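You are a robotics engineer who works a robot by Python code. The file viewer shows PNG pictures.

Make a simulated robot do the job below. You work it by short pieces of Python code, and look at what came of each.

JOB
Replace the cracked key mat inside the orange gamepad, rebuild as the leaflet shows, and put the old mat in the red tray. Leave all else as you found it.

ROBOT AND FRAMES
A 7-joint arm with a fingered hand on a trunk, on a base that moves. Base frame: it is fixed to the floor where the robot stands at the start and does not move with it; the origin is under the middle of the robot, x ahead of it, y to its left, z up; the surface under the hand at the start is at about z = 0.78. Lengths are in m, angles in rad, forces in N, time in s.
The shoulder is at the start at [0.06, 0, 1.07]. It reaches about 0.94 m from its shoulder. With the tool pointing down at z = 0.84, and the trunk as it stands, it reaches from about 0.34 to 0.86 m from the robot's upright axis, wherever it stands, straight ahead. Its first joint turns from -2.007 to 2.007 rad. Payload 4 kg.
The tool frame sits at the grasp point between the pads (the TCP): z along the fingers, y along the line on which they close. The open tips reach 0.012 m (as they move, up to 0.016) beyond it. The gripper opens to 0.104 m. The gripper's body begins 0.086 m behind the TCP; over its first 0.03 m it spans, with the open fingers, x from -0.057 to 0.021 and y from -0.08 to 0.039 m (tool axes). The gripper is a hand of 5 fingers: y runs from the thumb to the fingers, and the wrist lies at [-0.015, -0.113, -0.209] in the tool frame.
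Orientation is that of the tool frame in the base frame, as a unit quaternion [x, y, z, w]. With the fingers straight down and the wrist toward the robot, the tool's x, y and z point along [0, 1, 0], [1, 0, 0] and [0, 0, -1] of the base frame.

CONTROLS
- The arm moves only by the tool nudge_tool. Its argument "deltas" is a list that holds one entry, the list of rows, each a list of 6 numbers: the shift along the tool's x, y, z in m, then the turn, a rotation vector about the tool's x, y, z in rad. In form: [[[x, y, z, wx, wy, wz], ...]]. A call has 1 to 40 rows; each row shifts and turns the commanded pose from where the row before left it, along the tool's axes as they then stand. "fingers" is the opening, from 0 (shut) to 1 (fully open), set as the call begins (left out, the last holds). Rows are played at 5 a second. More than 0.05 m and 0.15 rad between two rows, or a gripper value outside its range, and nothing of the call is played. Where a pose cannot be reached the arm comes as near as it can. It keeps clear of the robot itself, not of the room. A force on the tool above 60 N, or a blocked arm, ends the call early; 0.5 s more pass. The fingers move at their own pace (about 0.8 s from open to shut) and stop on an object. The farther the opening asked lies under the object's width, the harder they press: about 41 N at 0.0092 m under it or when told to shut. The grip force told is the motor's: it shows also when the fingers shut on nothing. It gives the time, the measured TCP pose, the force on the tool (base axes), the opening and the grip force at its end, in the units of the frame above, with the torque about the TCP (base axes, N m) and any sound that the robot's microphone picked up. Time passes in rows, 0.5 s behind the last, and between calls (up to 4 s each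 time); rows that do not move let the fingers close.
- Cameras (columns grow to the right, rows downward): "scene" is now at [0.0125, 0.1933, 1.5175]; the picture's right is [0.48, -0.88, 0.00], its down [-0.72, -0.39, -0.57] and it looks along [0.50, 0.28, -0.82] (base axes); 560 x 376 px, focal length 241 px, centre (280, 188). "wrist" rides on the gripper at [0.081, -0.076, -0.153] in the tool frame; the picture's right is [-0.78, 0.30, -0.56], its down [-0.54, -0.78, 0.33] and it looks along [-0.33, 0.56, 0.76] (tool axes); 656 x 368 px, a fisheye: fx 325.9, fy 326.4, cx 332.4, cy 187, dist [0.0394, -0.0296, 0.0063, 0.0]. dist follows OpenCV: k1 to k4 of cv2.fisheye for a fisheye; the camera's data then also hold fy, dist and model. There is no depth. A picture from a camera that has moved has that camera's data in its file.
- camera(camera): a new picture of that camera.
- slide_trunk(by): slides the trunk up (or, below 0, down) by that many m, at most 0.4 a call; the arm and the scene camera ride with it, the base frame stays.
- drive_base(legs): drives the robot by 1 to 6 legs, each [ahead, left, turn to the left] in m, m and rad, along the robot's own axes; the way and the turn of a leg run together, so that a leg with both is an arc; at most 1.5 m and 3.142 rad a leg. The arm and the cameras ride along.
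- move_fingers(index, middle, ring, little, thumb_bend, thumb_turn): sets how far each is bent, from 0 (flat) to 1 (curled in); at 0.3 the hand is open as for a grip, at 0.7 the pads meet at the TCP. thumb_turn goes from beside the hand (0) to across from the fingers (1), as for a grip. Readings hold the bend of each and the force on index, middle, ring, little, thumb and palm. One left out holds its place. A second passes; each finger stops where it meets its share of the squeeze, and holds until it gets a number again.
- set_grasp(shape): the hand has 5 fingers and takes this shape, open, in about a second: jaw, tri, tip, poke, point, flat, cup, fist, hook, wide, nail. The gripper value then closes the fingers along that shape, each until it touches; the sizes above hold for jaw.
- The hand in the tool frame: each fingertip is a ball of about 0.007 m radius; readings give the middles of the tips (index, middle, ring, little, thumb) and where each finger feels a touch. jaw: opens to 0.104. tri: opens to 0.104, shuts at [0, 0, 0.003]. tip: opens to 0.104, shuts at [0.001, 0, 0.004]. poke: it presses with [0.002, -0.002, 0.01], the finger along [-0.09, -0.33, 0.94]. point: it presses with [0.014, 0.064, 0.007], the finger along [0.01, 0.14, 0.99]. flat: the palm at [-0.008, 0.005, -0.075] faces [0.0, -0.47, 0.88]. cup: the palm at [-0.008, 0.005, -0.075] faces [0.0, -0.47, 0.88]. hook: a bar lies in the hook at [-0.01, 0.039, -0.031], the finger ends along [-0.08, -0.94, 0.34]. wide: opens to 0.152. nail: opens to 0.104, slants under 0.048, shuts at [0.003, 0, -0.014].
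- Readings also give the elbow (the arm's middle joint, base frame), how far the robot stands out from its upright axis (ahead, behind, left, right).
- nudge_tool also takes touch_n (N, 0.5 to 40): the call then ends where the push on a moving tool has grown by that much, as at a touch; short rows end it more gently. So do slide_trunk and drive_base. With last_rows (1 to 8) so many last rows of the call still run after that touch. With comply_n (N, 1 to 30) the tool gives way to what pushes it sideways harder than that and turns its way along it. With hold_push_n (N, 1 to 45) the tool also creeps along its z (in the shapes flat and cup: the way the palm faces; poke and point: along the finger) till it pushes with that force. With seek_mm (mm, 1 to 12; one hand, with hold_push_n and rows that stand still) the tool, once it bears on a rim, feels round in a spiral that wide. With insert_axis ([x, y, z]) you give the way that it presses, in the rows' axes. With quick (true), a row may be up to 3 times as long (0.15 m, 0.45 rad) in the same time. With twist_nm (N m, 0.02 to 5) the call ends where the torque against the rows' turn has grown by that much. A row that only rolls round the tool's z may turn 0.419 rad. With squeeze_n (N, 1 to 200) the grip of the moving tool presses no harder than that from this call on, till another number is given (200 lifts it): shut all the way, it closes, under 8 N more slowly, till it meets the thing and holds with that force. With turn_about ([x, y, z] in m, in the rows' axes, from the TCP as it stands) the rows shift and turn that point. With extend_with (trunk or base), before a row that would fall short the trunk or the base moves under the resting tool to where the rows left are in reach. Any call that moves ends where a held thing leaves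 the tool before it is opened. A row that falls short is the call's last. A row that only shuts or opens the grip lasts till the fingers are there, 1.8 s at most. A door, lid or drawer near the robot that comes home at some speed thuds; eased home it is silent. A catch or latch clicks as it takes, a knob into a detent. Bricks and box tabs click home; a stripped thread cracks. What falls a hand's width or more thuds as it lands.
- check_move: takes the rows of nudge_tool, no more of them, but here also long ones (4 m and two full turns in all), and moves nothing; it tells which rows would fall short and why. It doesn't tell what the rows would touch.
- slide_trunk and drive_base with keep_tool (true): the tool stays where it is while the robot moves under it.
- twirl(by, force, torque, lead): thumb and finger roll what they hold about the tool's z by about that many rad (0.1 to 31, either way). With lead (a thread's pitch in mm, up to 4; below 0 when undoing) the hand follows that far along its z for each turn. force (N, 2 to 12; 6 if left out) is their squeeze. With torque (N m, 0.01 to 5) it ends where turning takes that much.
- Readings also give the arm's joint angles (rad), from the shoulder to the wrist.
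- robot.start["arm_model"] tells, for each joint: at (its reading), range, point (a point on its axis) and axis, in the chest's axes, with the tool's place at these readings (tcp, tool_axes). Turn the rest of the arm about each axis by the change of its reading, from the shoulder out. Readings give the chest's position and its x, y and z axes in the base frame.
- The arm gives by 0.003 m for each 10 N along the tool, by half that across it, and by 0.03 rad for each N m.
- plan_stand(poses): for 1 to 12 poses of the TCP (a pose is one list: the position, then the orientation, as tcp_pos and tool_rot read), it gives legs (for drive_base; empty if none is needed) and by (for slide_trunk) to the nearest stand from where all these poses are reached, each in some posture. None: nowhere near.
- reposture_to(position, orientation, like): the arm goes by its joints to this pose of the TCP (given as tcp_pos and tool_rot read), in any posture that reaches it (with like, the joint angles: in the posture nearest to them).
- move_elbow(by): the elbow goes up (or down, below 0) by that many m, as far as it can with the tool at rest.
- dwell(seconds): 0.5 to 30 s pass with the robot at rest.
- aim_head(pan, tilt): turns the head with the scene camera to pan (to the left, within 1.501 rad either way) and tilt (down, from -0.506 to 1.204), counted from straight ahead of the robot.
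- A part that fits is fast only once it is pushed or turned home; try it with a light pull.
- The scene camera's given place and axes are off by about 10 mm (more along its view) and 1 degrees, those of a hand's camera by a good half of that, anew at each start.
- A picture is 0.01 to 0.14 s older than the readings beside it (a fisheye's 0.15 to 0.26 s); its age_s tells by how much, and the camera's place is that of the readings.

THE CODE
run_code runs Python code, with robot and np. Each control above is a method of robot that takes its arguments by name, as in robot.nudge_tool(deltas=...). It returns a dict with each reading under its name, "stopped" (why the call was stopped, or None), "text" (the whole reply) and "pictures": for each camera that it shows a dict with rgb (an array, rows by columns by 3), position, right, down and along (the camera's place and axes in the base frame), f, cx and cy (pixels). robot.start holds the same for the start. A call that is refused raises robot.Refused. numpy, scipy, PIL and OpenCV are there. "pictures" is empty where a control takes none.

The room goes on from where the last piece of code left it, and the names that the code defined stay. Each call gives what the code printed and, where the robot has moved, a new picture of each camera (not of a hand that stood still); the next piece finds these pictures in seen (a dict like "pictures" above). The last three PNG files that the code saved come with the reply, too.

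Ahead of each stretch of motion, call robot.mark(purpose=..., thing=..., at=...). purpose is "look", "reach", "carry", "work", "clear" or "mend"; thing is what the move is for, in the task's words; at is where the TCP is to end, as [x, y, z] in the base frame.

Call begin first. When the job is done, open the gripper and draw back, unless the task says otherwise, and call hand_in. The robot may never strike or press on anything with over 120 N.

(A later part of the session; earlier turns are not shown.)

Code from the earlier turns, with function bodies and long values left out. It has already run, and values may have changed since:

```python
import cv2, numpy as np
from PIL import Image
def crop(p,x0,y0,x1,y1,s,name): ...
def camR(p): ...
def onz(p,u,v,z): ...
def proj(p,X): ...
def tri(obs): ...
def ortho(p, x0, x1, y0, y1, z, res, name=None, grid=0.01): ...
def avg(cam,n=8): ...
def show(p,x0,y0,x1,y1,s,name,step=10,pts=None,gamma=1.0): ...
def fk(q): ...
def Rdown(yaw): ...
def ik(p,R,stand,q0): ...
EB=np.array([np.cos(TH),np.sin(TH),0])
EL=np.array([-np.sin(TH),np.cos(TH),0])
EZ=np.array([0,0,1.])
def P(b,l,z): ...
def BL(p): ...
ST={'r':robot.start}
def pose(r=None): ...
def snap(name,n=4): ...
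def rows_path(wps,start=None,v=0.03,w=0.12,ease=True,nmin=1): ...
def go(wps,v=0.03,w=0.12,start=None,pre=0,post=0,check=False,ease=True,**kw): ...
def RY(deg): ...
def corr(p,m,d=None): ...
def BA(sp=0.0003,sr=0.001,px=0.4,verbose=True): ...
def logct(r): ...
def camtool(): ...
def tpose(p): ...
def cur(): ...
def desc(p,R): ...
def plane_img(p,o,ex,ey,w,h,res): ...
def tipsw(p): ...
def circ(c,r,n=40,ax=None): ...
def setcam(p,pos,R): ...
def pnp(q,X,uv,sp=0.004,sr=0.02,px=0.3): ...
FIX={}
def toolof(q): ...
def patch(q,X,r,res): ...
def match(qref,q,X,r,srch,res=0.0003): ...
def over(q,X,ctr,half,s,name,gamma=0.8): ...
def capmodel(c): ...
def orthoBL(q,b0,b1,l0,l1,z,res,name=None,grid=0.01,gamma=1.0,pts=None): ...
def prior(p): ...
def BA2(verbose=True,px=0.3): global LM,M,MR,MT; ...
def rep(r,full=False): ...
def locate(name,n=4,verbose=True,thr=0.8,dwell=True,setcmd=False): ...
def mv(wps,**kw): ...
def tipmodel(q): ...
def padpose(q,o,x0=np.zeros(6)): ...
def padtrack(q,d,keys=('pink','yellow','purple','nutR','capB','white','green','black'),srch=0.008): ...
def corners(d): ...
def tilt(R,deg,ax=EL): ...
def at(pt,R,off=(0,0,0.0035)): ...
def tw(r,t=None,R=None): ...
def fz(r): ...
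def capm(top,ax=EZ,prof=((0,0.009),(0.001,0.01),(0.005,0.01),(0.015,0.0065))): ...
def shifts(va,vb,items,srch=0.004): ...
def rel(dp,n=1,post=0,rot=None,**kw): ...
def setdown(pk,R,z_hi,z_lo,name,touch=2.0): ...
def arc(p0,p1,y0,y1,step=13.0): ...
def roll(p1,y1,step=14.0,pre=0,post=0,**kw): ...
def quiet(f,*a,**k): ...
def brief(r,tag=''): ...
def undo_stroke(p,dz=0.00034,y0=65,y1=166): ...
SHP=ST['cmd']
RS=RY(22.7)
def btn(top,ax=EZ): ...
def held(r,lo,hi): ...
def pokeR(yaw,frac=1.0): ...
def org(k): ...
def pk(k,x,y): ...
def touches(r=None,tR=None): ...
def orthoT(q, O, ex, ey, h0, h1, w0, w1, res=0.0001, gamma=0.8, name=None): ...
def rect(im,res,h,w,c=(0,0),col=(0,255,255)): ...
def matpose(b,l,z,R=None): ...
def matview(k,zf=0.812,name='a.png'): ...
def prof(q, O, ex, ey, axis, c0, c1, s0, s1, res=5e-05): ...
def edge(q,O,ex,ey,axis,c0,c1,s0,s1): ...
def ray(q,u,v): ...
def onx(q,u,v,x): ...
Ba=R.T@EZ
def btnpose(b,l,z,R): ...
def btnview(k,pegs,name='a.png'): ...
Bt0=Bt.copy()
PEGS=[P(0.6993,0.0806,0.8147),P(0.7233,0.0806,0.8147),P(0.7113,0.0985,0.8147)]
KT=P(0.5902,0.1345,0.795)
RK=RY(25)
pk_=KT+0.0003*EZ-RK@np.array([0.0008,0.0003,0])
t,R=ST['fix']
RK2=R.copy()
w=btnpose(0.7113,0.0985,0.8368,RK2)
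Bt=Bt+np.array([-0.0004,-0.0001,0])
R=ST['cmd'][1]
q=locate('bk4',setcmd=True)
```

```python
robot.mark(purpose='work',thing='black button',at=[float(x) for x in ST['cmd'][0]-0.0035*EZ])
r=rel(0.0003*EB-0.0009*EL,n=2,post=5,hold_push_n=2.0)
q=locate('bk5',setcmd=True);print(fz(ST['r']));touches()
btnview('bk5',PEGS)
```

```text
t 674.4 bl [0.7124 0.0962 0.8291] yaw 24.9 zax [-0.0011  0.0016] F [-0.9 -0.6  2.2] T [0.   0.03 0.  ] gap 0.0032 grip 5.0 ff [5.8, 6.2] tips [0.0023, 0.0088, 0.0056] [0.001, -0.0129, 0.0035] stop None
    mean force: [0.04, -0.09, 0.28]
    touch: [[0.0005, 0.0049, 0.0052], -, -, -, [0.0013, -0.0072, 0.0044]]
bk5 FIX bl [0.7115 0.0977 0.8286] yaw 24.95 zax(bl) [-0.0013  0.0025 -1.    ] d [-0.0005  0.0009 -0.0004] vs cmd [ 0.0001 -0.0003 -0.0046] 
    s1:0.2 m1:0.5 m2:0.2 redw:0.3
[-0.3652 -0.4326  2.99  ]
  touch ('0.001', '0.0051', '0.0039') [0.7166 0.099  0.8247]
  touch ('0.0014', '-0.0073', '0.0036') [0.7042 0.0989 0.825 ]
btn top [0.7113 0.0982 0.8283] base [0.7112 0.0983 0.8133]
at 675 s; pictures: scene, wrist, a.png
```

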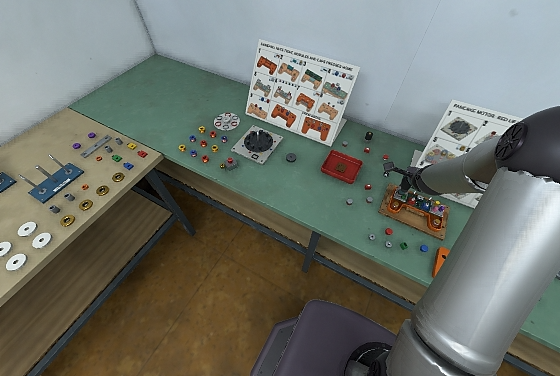

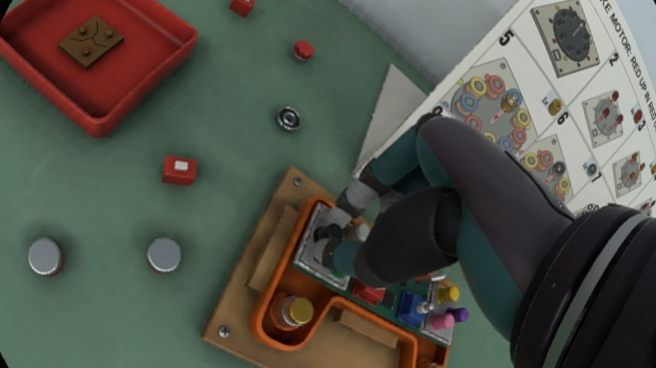

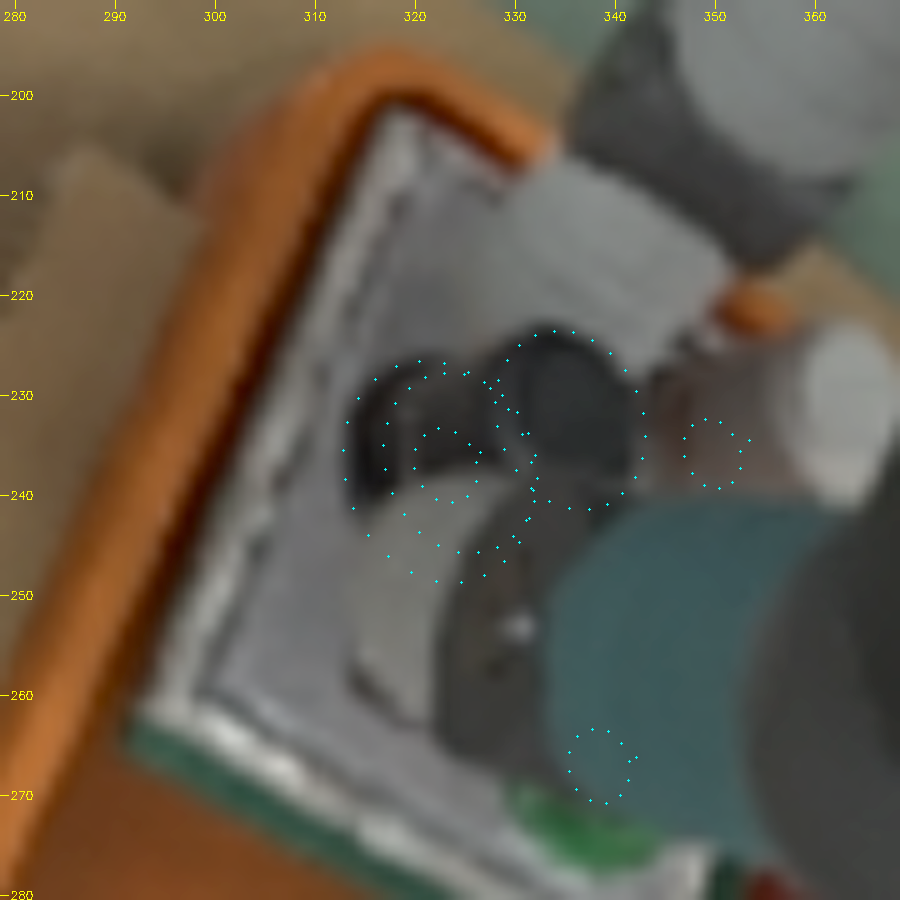

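```python
t,R=ST['cmd']
robot.mark(purpose='clear',thing='black button',at=[float(x) for x in t+0.02*EZ])
r=mv([(t+0.008*EZ,R),(t+0.022*EZ,R)],v=0.008,pre=2,fingers=0.18)
robot.mark(purpose='reach',thing='top shell',at=[float(x) for x in P(0.565,-0.146,0.795)])
r=mv([(P(0.70,0.08,0.868),RS),(P(0.635,-0.06,0.865),RY(22))],v=0.03)
r=rep(robot.set_grasp(shape='tri'))
q=locate('ov1',n=6,setcmd=True)
orthoBL(q,0.675,0.75,-0.06,0.12,0.8297,0.00012,'a.png',0.005,0.75)
show(q,180,90,360,260,6,'b.png',20,gamma=0.75)
print(type(SHP),SHP)
```

```text
t 677.0 bl [0.7122 0.0965 0.8493] yaw 24.9 zax [-0.0039  0.0021] F [-0.1  0.4 -0.9] T [-0.01 -0.01  0.02] gap 0.022 grip 0.1 ff [0.0, 0.1] tips [0.0001, 0.017, 0.0046] [0.0018, -0.018, 0.0031] stop None
t 679.1 bl [ 0.6365 -0.0611  0.8644] yaw 22.2 zax [ 0.0005 -0.0044] F [0.3 0.3 0.5] T [0.04 0.01 0.  ] gap 0.022 grip 0.0 ff [0.0, 0.0] tips [0.0001, 0.017, 0.0046] [0.0018, -0.018, 0.0031] stop None
t 680.0 bl [ 0.6367 -0.061   0.8648] yaw 21.9 zax [-0.0012 -0.0055] F [-0.7 -0.3 -0.6] T [-0.01 -0.02  0.01] gap 0.0994 grip 0.0 ff [0.0, 0.0] tips [0.0079, 0.0581, 0.0034] [-0.0004, -0.0587, 0.0015] stop None
ov1 FIX bl [ 0.6355 -0.0602  0.8655] yaw 21.87 zax(bl) [-0.0003 -0.0046 -1.    ] d [-0.0007  0.0008  0.0004] vs cmd [ 0.0005 -0.0002  0.0005] 
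    s1:0.3 s2:0.2 spot2:0.1 m1:0.5 redw:0.2 gchip:0.2
<class 'tuple'> (array([0.5774, 0.0846, 0.7953]), array([[-0.374 ,  0.9274,  0.0042],
       [ 0.9274,  0.374 ,  0.0048],
       [ 0.0029,  0.0057, -1.    ]]))
at 680 s; pictures: scene, wrist, a.png, b.png
```

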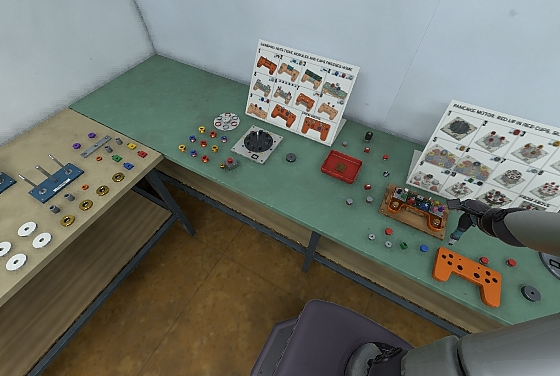

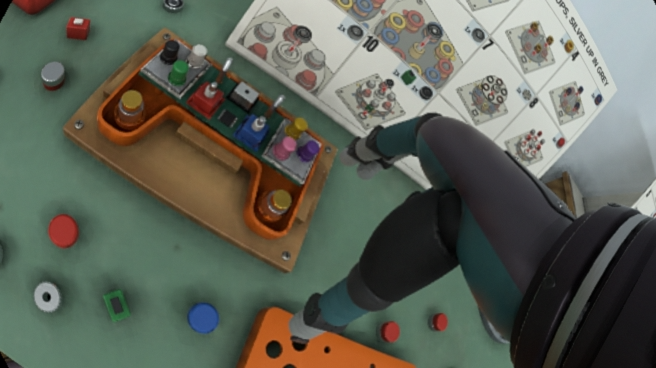

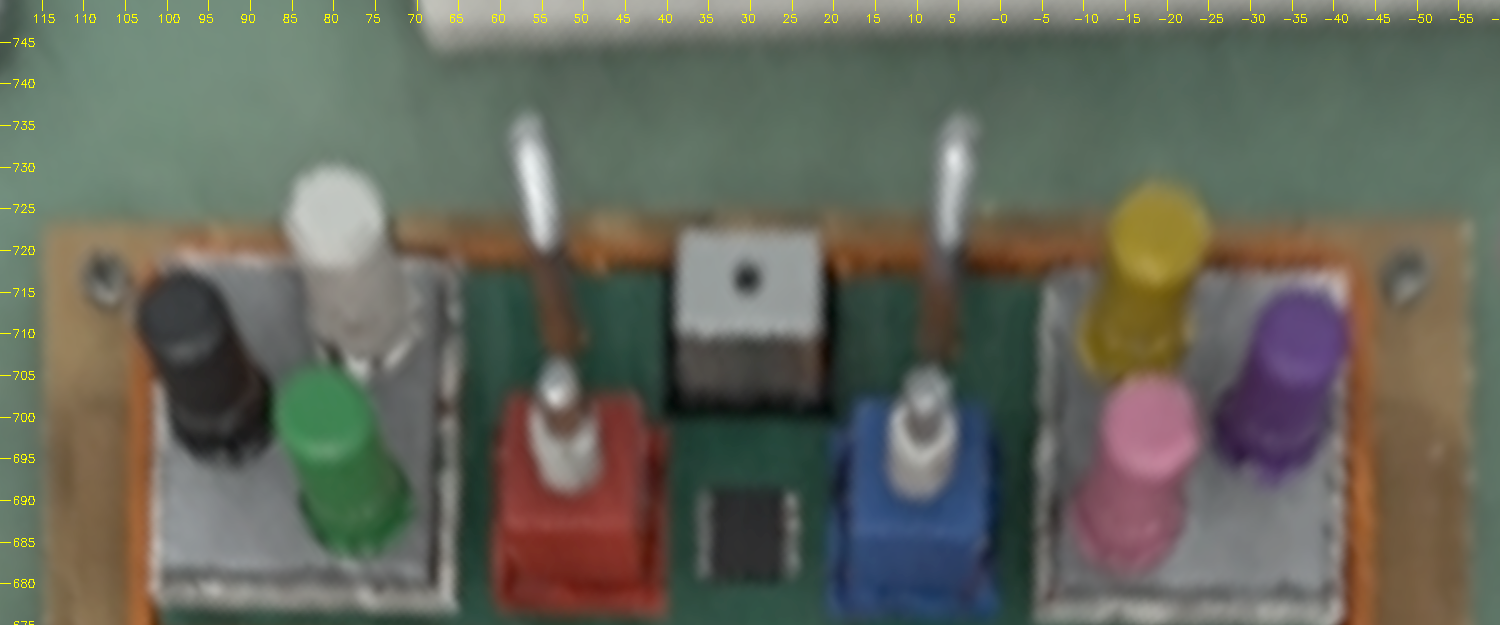

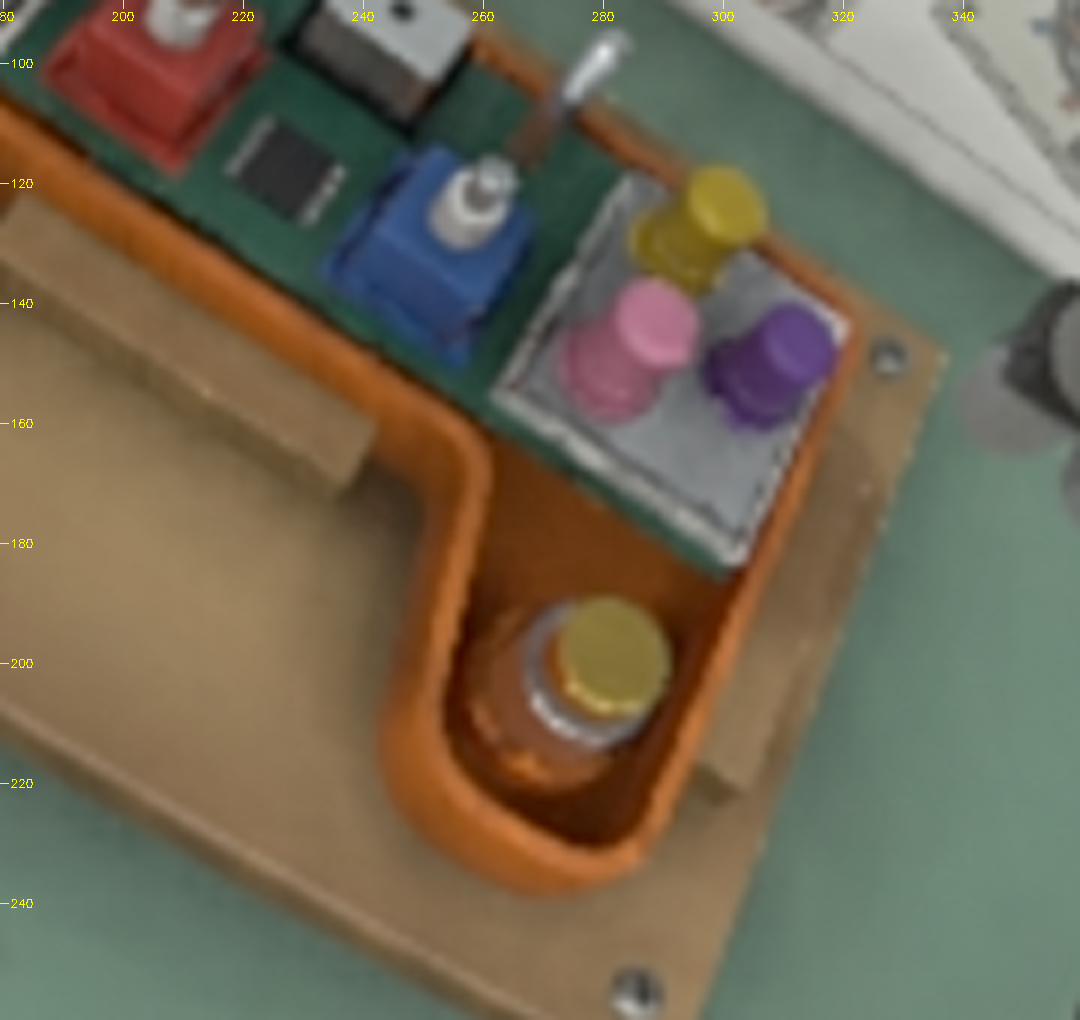

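```python
ims=[]
for k in ('p1','p9','bw4','ov1'):
    im=orthoBL(FIX[k],0.676,0.716,-0.006,0.072,0.8225,0.0001,None,0.005,0.6)
    cv2.putText(im,k,(380,30+20),0,0.8,(255,255,255),2);ims.append(im[:400,:780])
Image.fromarray(np.vstack([np.hstack(ims[:2]),np.hstack(ims[2:])])).save('a.png')
import matplotlib;matplotlib.use('Agg');import matplotlib.pyplot as plt
fig,ax=plt.subplots(4,1,figsize=(12,11))
for a_,k in zip(ax,('p1','p9','bw4','ov1')):
    for l0,c,ch in ((0.053,'r',0),(0.010,'b',2)):
        s,p=prof(FIX[k],P(0,l0,0.8225),EB,EL,0,-0.006,0.006,0.676,0.697)
        a_.plot(s*1000,p[:,ch],c);a_.plot(s*1000,p[:,1],c+':')
    a_.set_title(k);a_.grid();a_.set_xticks(range(676,698))
plt.tight_layout();plt.savefig('b.png')
```

```text
Traceback (most recent call last):
  File "code144", line 6, in <module>
    import matplotlib;matplotlib.use('Agg');import matplotlib.pyplot as plt
    ^^^^^^^^^^^^^^^^^
ModuleNotFoundError: No module named 'matplotlib'
at 680 s; pictures: a.png
```

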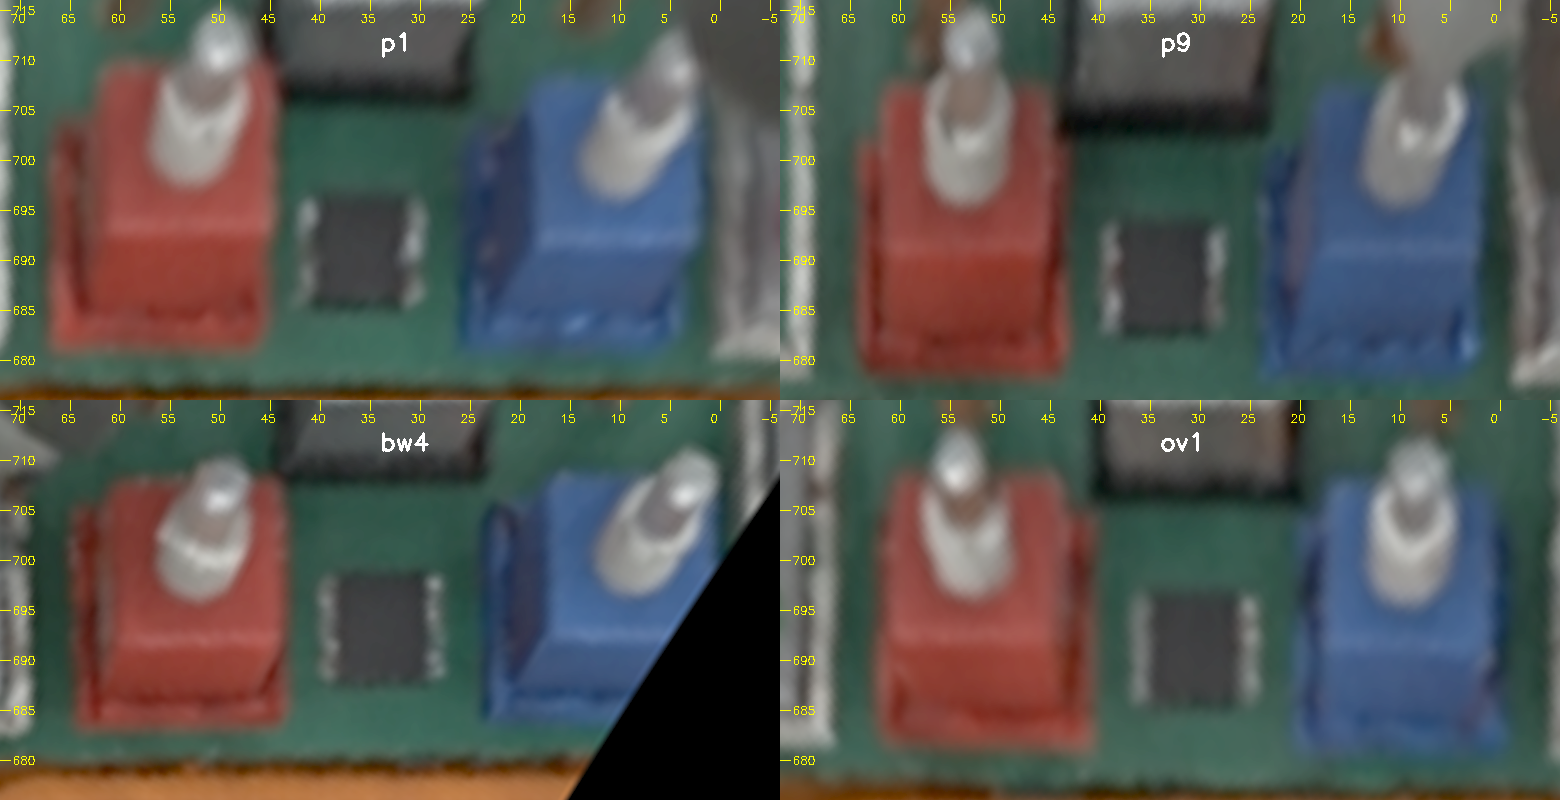

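```python
ps,RSH=SHP;RSH=RY(22)
r=mv([(ps+0.045*EZ+0.008*EB+0.01*EL,RSH),(ps+0.02*EZ,RSH)],v=0.025,fingers=0.70)
q=locate('sh1',setcmd=True);tw(ST['r'],*ST['fix'])
orthoBL(q,0.49,0.62,-0.235,-0.055,0.7975,0.00015,'a.png',0.005,0.8)
print(BL(ps));print(desc(*toolof(FIX['s7'])));print(FIX['s7']['tips'])
orthoBL(FIX['s7'],0.49,0.62,-0.235,-0.055,0.7975,0.00015,'b.png',0.005,0.8)
```

```text
t 682.5 bl [ 0.5673 -0.1457  0.8138] yaw 21.9 zax [-0.0039  0.0022] F [ 1.  -0.3  0.1] T [-0.02  0.03  0.02] gap 0.0721 grip 0.0 ff [0.0, 0.0] tips [0.0077, 0.0432, 0.0042] [0.0005, -0.0439, 0.0024] stop None
sh1 FIX bl [ 0.5659 -0.1458  0.8136] yaw 21.90 zax(bl) [-0.0041  0.0026 -1.    ] d [0. 0. 0.] vs cmd [ 0.0006 -0.001  -0.0017] 
    
bend [0.42, 0.42, 0.95, 0.96, 0.43, 0.99] ff [0.1, 0.0, 0.1, 0.0, 0.0, 0.0] F [0.5, -1.2, 0.0]
[[ 0.6092 -0.1386  0.8093]
 [ 0.6098 -0.1552  0.8093]
 [ 0.5587 -0.1709  0.8688]
 [ 0.5573 -0.1812  0.8743]
 [ 0.522  -0.1446  0.8114]]
[ 0.5653 -0.1448  0.7953]
bl [ 0.5653 -0.1448  0.7953] yaw 21.96 zax(bl) [ 0.0057  0.0028 -1.    ]
[[ 0.0081  0.0317  0.0041]
 [-0.0081  0.0334  0.0039]
 [-0.0251 -0.0057 -0.0656]
 [-0.0365 -0.0058 -0.0703]
 [ 0.0013 -0.0376  0.0031]]
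at 683 s; pictures: scene, wrist, a.png, b.png
```

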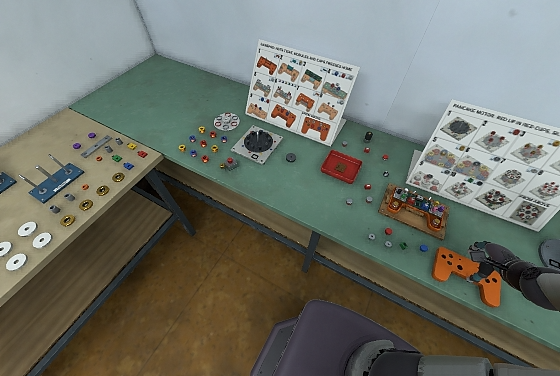

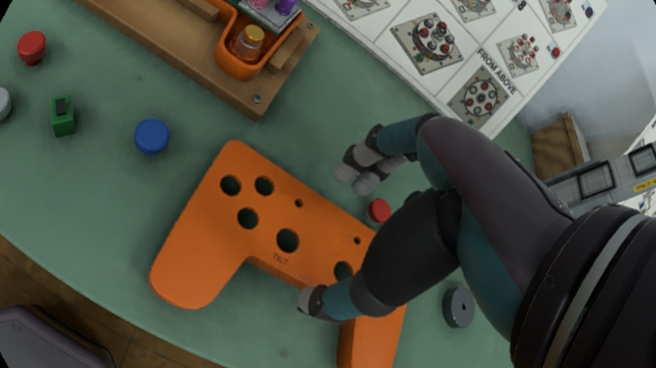

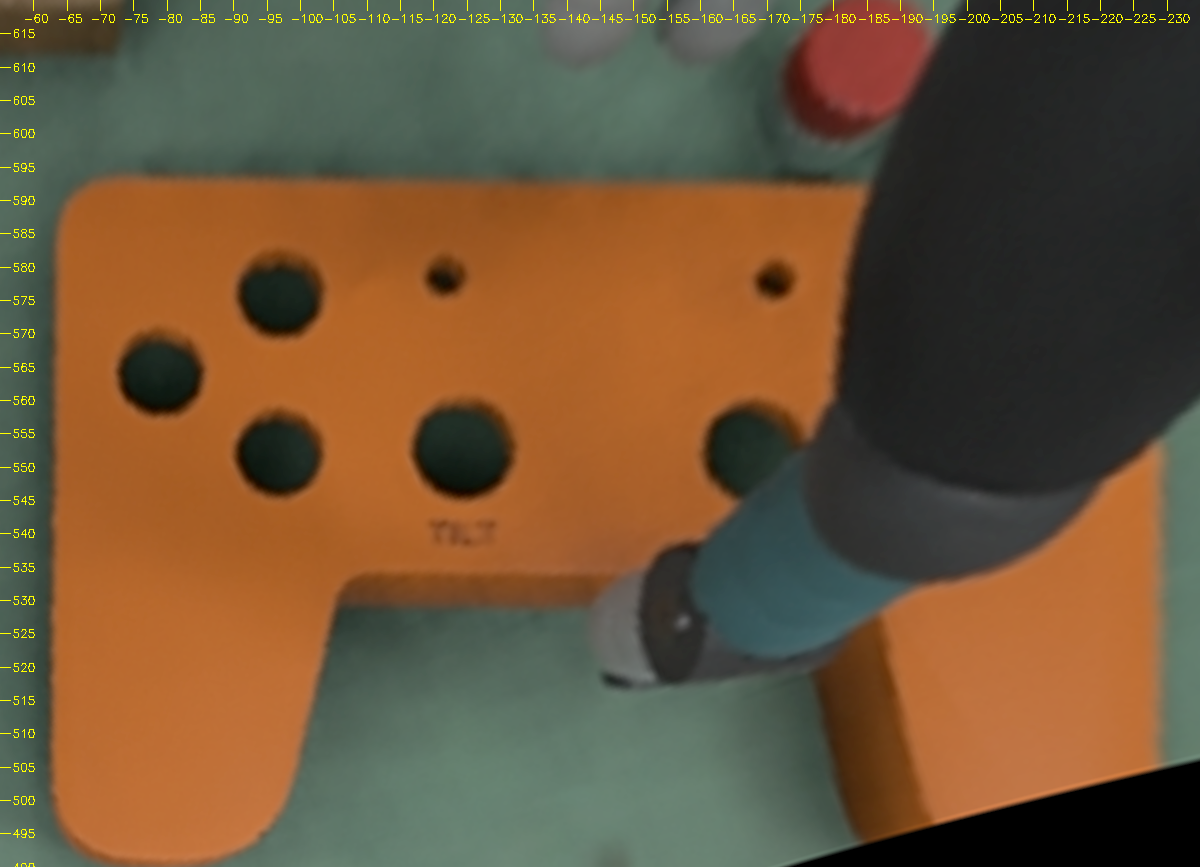

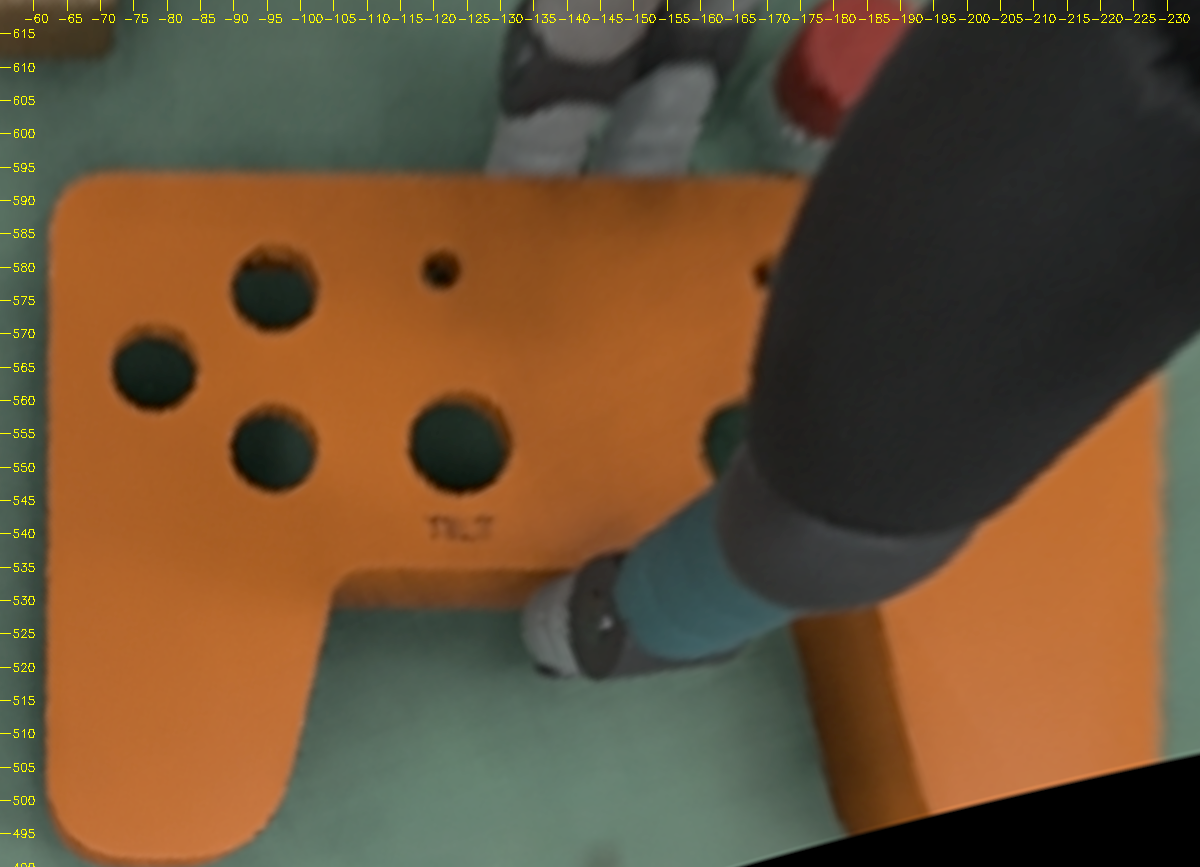

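```python
pS=P(0.5642,-0.1462,0.7945)
r=mv([(pS+0.008*EZ,RSH),(pS,RSH)],v=0.008)
r=rep(robot.nudge_tool(deltas=[[[0.]*6]*3],fingers=0.0,squeeze_n=10))
q=locate('sh2',setcmd=True);touches();print(fz(ST['r']))
orthoBL(q,0.49,0.62,-0.235,-0.055,0.7975,0.00015,'b.png',0.005,0.8)
```

```text
t 684.5 bl [ 0.564  -0.1468  0.7949] yaw 22.3 zax [ 0.0005 -0.0044] F [-0.1  0.  -0.3] T [-0.01 -0.01 -0.01] gap 0.0721 grip 0.0 ff [0.0, 0.1] tips [0.0077, 0.0432, 0.0042] [0.0005, -0.0439, 0.0024] stop None
t 686.4 bl [ 0.564  -0.1468  0.7949] yaw 22.3 zax [ 0.0005 -0.0044] F [ 0.5 -0.1  0.1] T [ 0.07 -0.01  0.02] gap 0.0542 grip 10.0 ff [5.4, 9.9] tips [0.0079, 0.0337, 0.004] [0.0004, -0.0366, 0.0033] stop None
    mean force: [-0.14, 0.13, 0.02]
    touch: [[0.008, 0.029, 0.0035], [-0.0093, 0.0294, 0.0024], -, -, [0.0001, -0.0311, 0.0032]]
sh2 FIX bl [ 0.5641 -0.1461  0.7956] yaw 22.35 zax(bl) [-0.0003 -0.0048 -1.    ] d [0. 0. 0.] vs cmd [-0.0001  0.0001  0.0011] 
    
  touch ('0.0089', '0.0297', '0.0043') [ 0.5939 -0.1374  0.7913]
  touch ('-0.0088', '0.0302', '0.0039') [ 0.5943 -0.1551  0.7918]
  touch ('0.0015', '-0.0292', '0.0027') [ 0.5349 -0.1444  0.7929]
[0.0227 0.2615 0.09  ]
at 687 s; pictures: scene, wrist, b.png
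```

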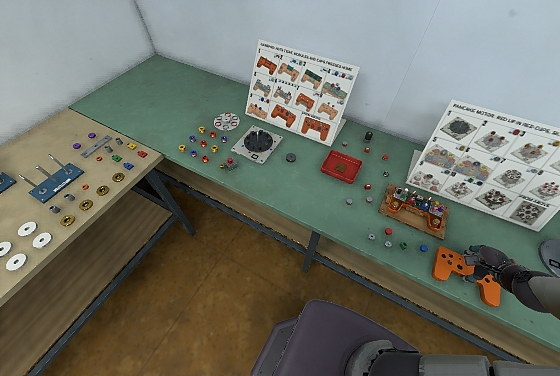

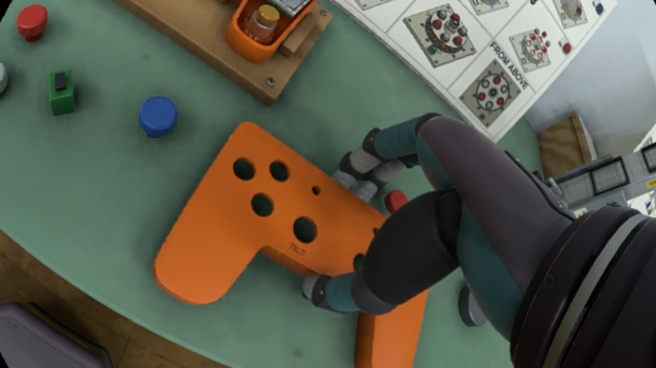

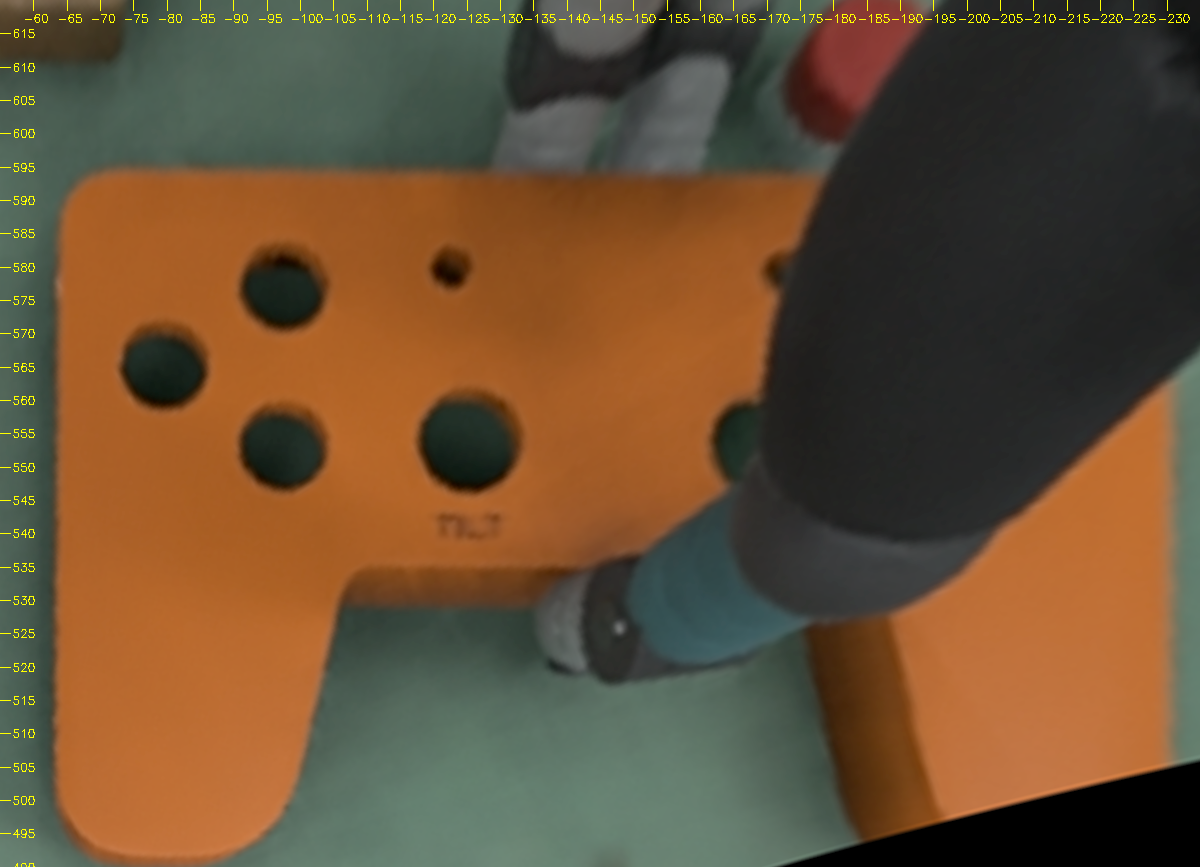

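```python
a=show(FIX['bk5'],380,255,480,345,8,None,10,gamma=0.7)
b=show(FIX['ov1'],150,30,250,120,8,None,10,gamma=0.7)
c=show(FIX['ov1'],230,80,330,170,8,None,10,gamma=0.7)
d=show(FIX['bw4'],300,278,400,368,8,None,10,gamma=0.7)
Image.fromarray(np.vstack([np.hstack([a,b]),np.hstack([c,d])])).save('a.png')
```

```text
at 687 s; pictures: a.png
```

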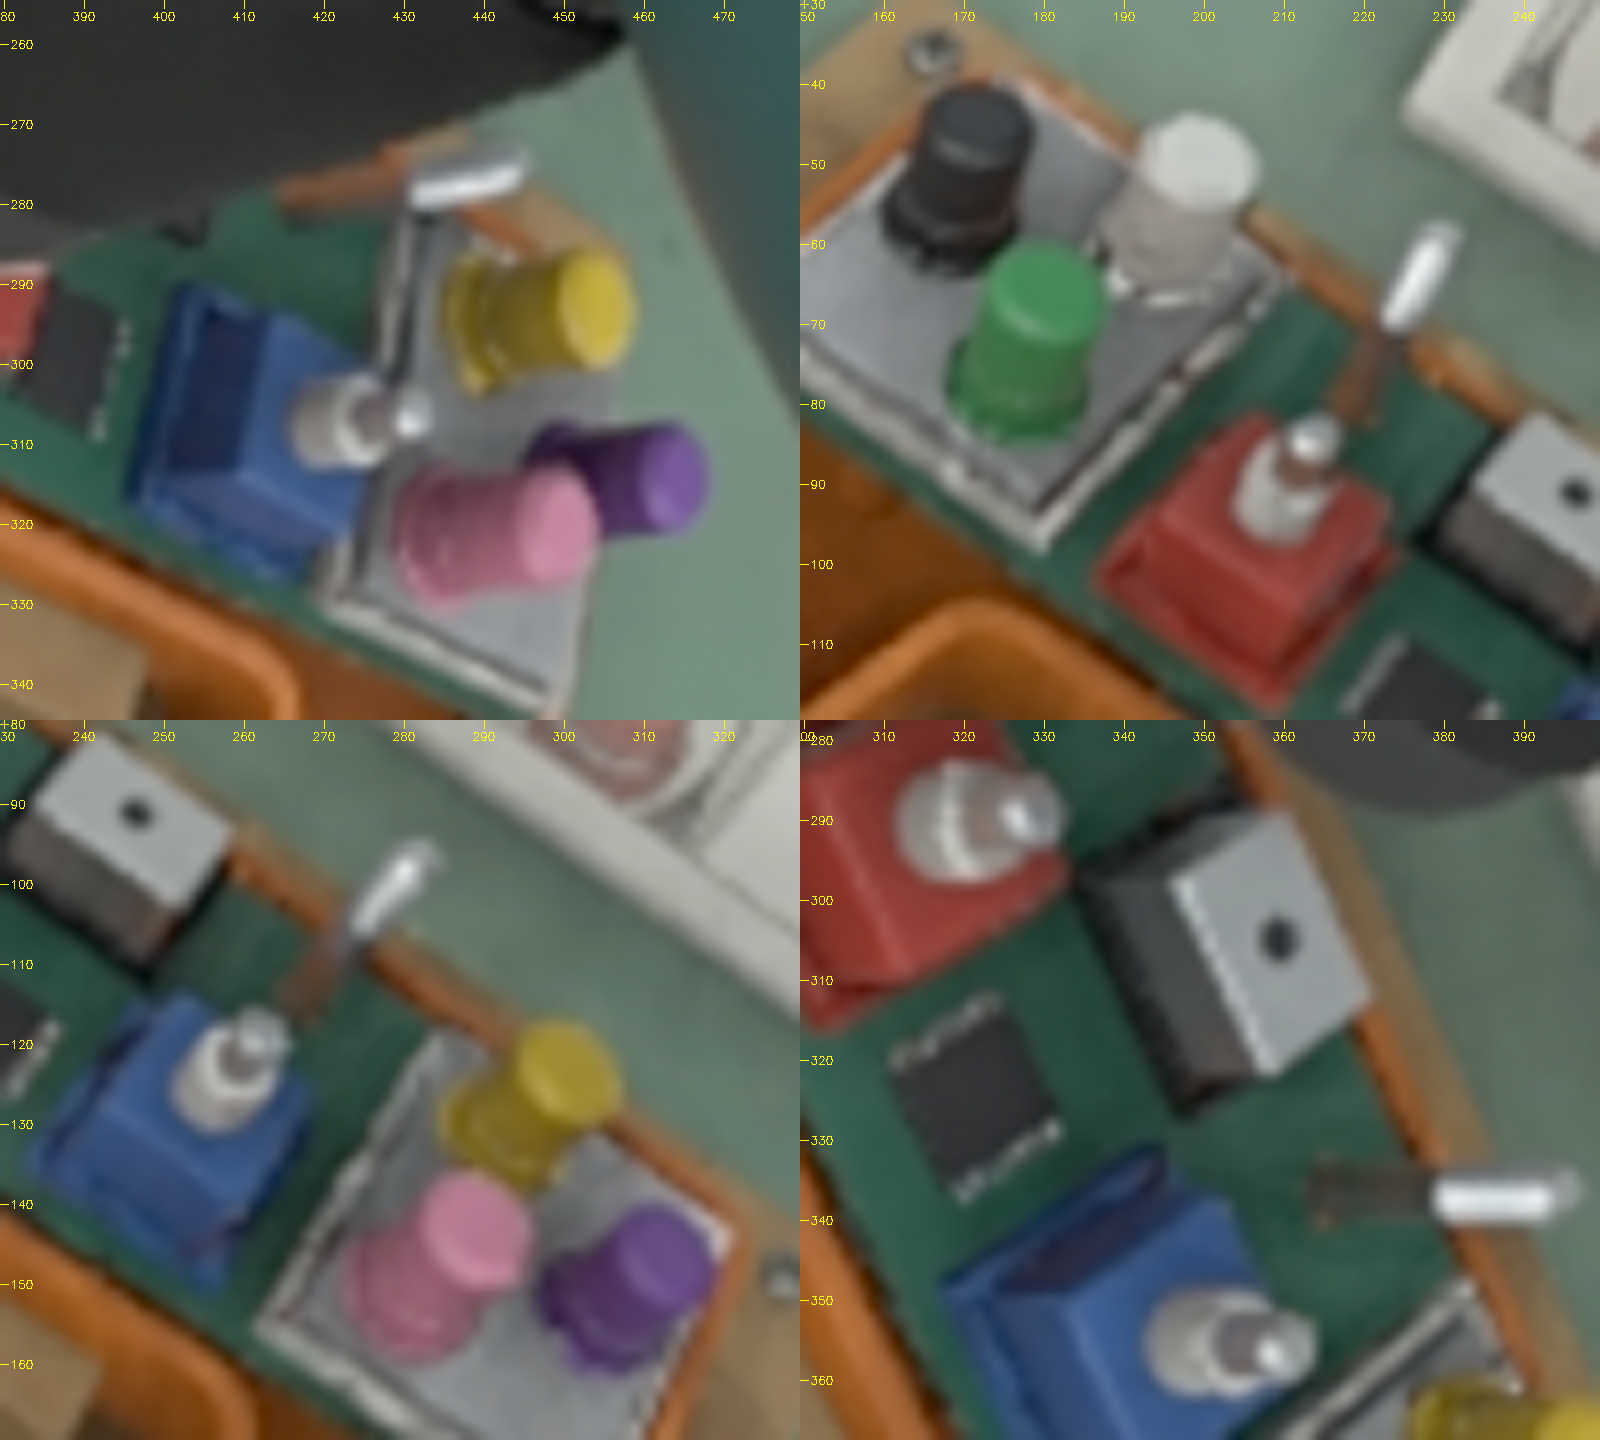

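```python
def px(x,y,x0,y0,X0=0,Y0=0): return (x0+(x-X0)/8-0.5,y0+(y-Y0)/8-0.5)
bk=FIX['bk5'];ov=FIX['ov1'];bw=FIX['bw4']
items={'studR':[(bk,*px(516,170,380,255)),(ov,*px(420,860,230,80,0,720))],
'studRb':[(bk,*px(288,197,380,255)),(ov,*px(296,1000,230,80,0,720))],
'postB':[(bk,*px(412,415,380,255)),(ov,*px(262,1035,230,80,0,720))],
'yellow':[(bk,*px(600,307,380,255)),(ov,*px(568,1076,230,80,0,720))],
'pink':[(bk,*px(558,524,380,255)),(ov,*px(477,1229,230,80,0,720))],
'purple':[(bk,*px(674,478,380,255)),(ov,*px(668,1255,230,80,0,720))],
'studR2':[(bw,*px(1563,1190,300,278,800,720)),(ov,*px(420,860,230,80,0,720))],
'greydot':[(bw,*px(1279,941,300,278,800,720)),(ov,*px(137,814,230,80,0,720))]}
for k,v in items.items():
    X,e=tri(v);print(k,BL(X),np.round(e,1).tolist())
for k,(u,v),z in (('studL',px(1440,241,150,30,800,0),0.838),('studLb',px(1352,405,150,30,800,0),0.809),('white',px(1200,160,150,30,800,0),0.8297),('green',px(1047,290,150,30,800,0),0.8297),('black',px(980,124,150,30,800,0),0.8297),('postR',px(1316,438,150,30,800,0),0.8325)):
    print(k,BL(onz(ov,u,v,z)))
```

```text
studR [0.727  0.0055 0.8364] [[-0.1, 0.1], [0.1, -0.1]]
studRb [0.7285 0.0058 0.8073] [[-0.4, 0.3], [0.3, -0.3]]
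postB [0.7014 0.0089 0.8325] [[-0.4, 0.3], [0.4, -0.3]]
yellow [ 0.7243 -0.0197  0.8281] [[-1.1, 1.0], [1.0, -1.0]]
pink [ 0.7008 -0.0185  0.8289] [[-1.0, 0.9], [1.0, -0.9]]
purple [ 0.7126 -0.0371  0.8281] [[-0.9, 0.8], [0.9, -0.9]]
studR2 [0.7278 0.0054 0.8358] [[-0.4, 0.1], [0.2, -0.2]]
greydot [0.7242 0.0306 0.8211] [[-0.0, 0.0], [0.0, -0.0]]
studL [0.7253 0.0552 0.838 ]
studLb [0.7273 0.0556 0.809 ]
white [0.7242 0.08   0.8297]
green [0.7005 0.0815 0.8297]
black [0.7123 0.0984 0.8297]
postR [0.7018 0.0526 0.8325]
at 687 s; pictures: none, as the robot has not moved
```

```python
t,R=toolof(FIX['sh2'])
St=R.T@(P(0.5792,-0.1474,0.7981)-t)
a=np.radians(-0.45);sx=np.cos(a)*EB+np.sin(a)*EL;sy=np.cross(EZ,sx)
SM=R.T@np.c_[sx,sy,EZ]   # shell axes in tool
def shellpose(b,l,z,ang=-0.75):
    a=np.radians(ang);ex=np.cos(a)*EB+np.sin(a)*EL;R=np.c_[ex,np.cross(EZ,ex),EZ]@SM.T
    return (P(b,l,z)-R@St,R)
HOLES={'studL':(0,0.025,0.003),'studR':(0,-0.025,0.003),'white':(-0.0026,0.050,0.0064),'green':(-0.0265,0.050,0.0064),'black':(-0.0146,0.0678,0.0064),'postR':(-0.0256,0.022,0.0076),'postB':(-0.0256,-0.022,0.0076),'yellow':(-0.0026,-0.050,0.0064),'pink':(-0.0265,-0.050,0.0064),'purple':(-0.0146,-0.0678,0.0064)}
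def shellview(k,name='a.png'):
    q=FIX[k];t,R=toolof(q);O=t+R@St;A_=R@SM
    print('stud mid',BL(O),'ang %.2f'%np.degrees(np.arctan2(A_[:,0]@EL,A_[:,0]@EB)),'normal',BL(A_[:,2]))
    im=orthoT(q,O,A_[:,0],A_[:,1],-0.05,0.025,-0.035,0.09,res=0.0001,gamma=0.7)
    for (x,y,r_) in HOLES.values():
        for th in np.linspace(0,2*np.pi,20,endpoint=False):
            cv2.circle(im,(int(round((0.09-y-r_*np.sin(th))/0.0001)),int(round((0.025-x-r_*np.cos(th))/0.0001))),1,(0,255,255),-1)
    Image.fromarray(im).save(name)
shellview('sh2','c.png')
w=shellpose(0.7269,0.0308,0.858)
robot.mark(purpose='carry',thing='top shell',at=[float(x) for x in shellpose(0.7269,0.0308,0.8265)[0]])
r=mv([(t+0.015*EZ,R),(t+0.065*EZ+0.02*EB+0.02*EL,R),(w[0]+0.016*EZ-0.02*EB-0.025*EL,w[1]),(w[0]+0.01*EZ,w[1]),w],v=0.02)
q=locate('sh3',setcmd=True);touches();print(fz(ST['r']))
shellview('sh3')
```

```text
stud mid [ 0.5792 -0.1474  0.7981] ang -0.45 normal [ 0. -0.  1.]
t 691.4 bl [0.7127 0.031  0.856 ] yaw 21.9 zax [ 0.0055 -0.0012] F [ 0.8  0.8 -0.7] T [ 0.03 -0.02 -0.03] gap 0.0546 grip 10.1 ff [5.2, 9.6] tips [0.0079, 0.0344, 0.0046] [0.0001, -0.0369, 0.0033] stop None
    touch: [[0.0082, 0.0294, 0.0044], [-0.0093, 0.0301, 0.0035], -, -, [0.0001, -0.0302, 0.003]]
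sh3 FIX bl [0.7116 0.0319 0.8558] yaw 21.89 zax(bl) [ 0.005 -0.001 -1.   ] d [-0.0006  0.0003 -0.0004] vs cmd [-0.0002 -0.0003  0.0002] 
    s1:0.4 m1:0.8 redw:0.2
  touch ('0.0086', '0.0298', '0.0041') [0.7416 0.0401 0.8518]
  touch ('-0.009', '0.0303', '0.0035') [0.7418 0.0225 0.8524]
  touch ('-0.0002', '-0.0297', '0.0032') [0.682  0.0321 0.8524]
[ 0.1049  0.1729 -0.66  ]
stud mid [0.7267 0.0305 0.8583] ang -0.92 normal [-0.0053 -0.0038  1.    ]
at 692 s; pictures: scene, wrist, c.png, a.png
```

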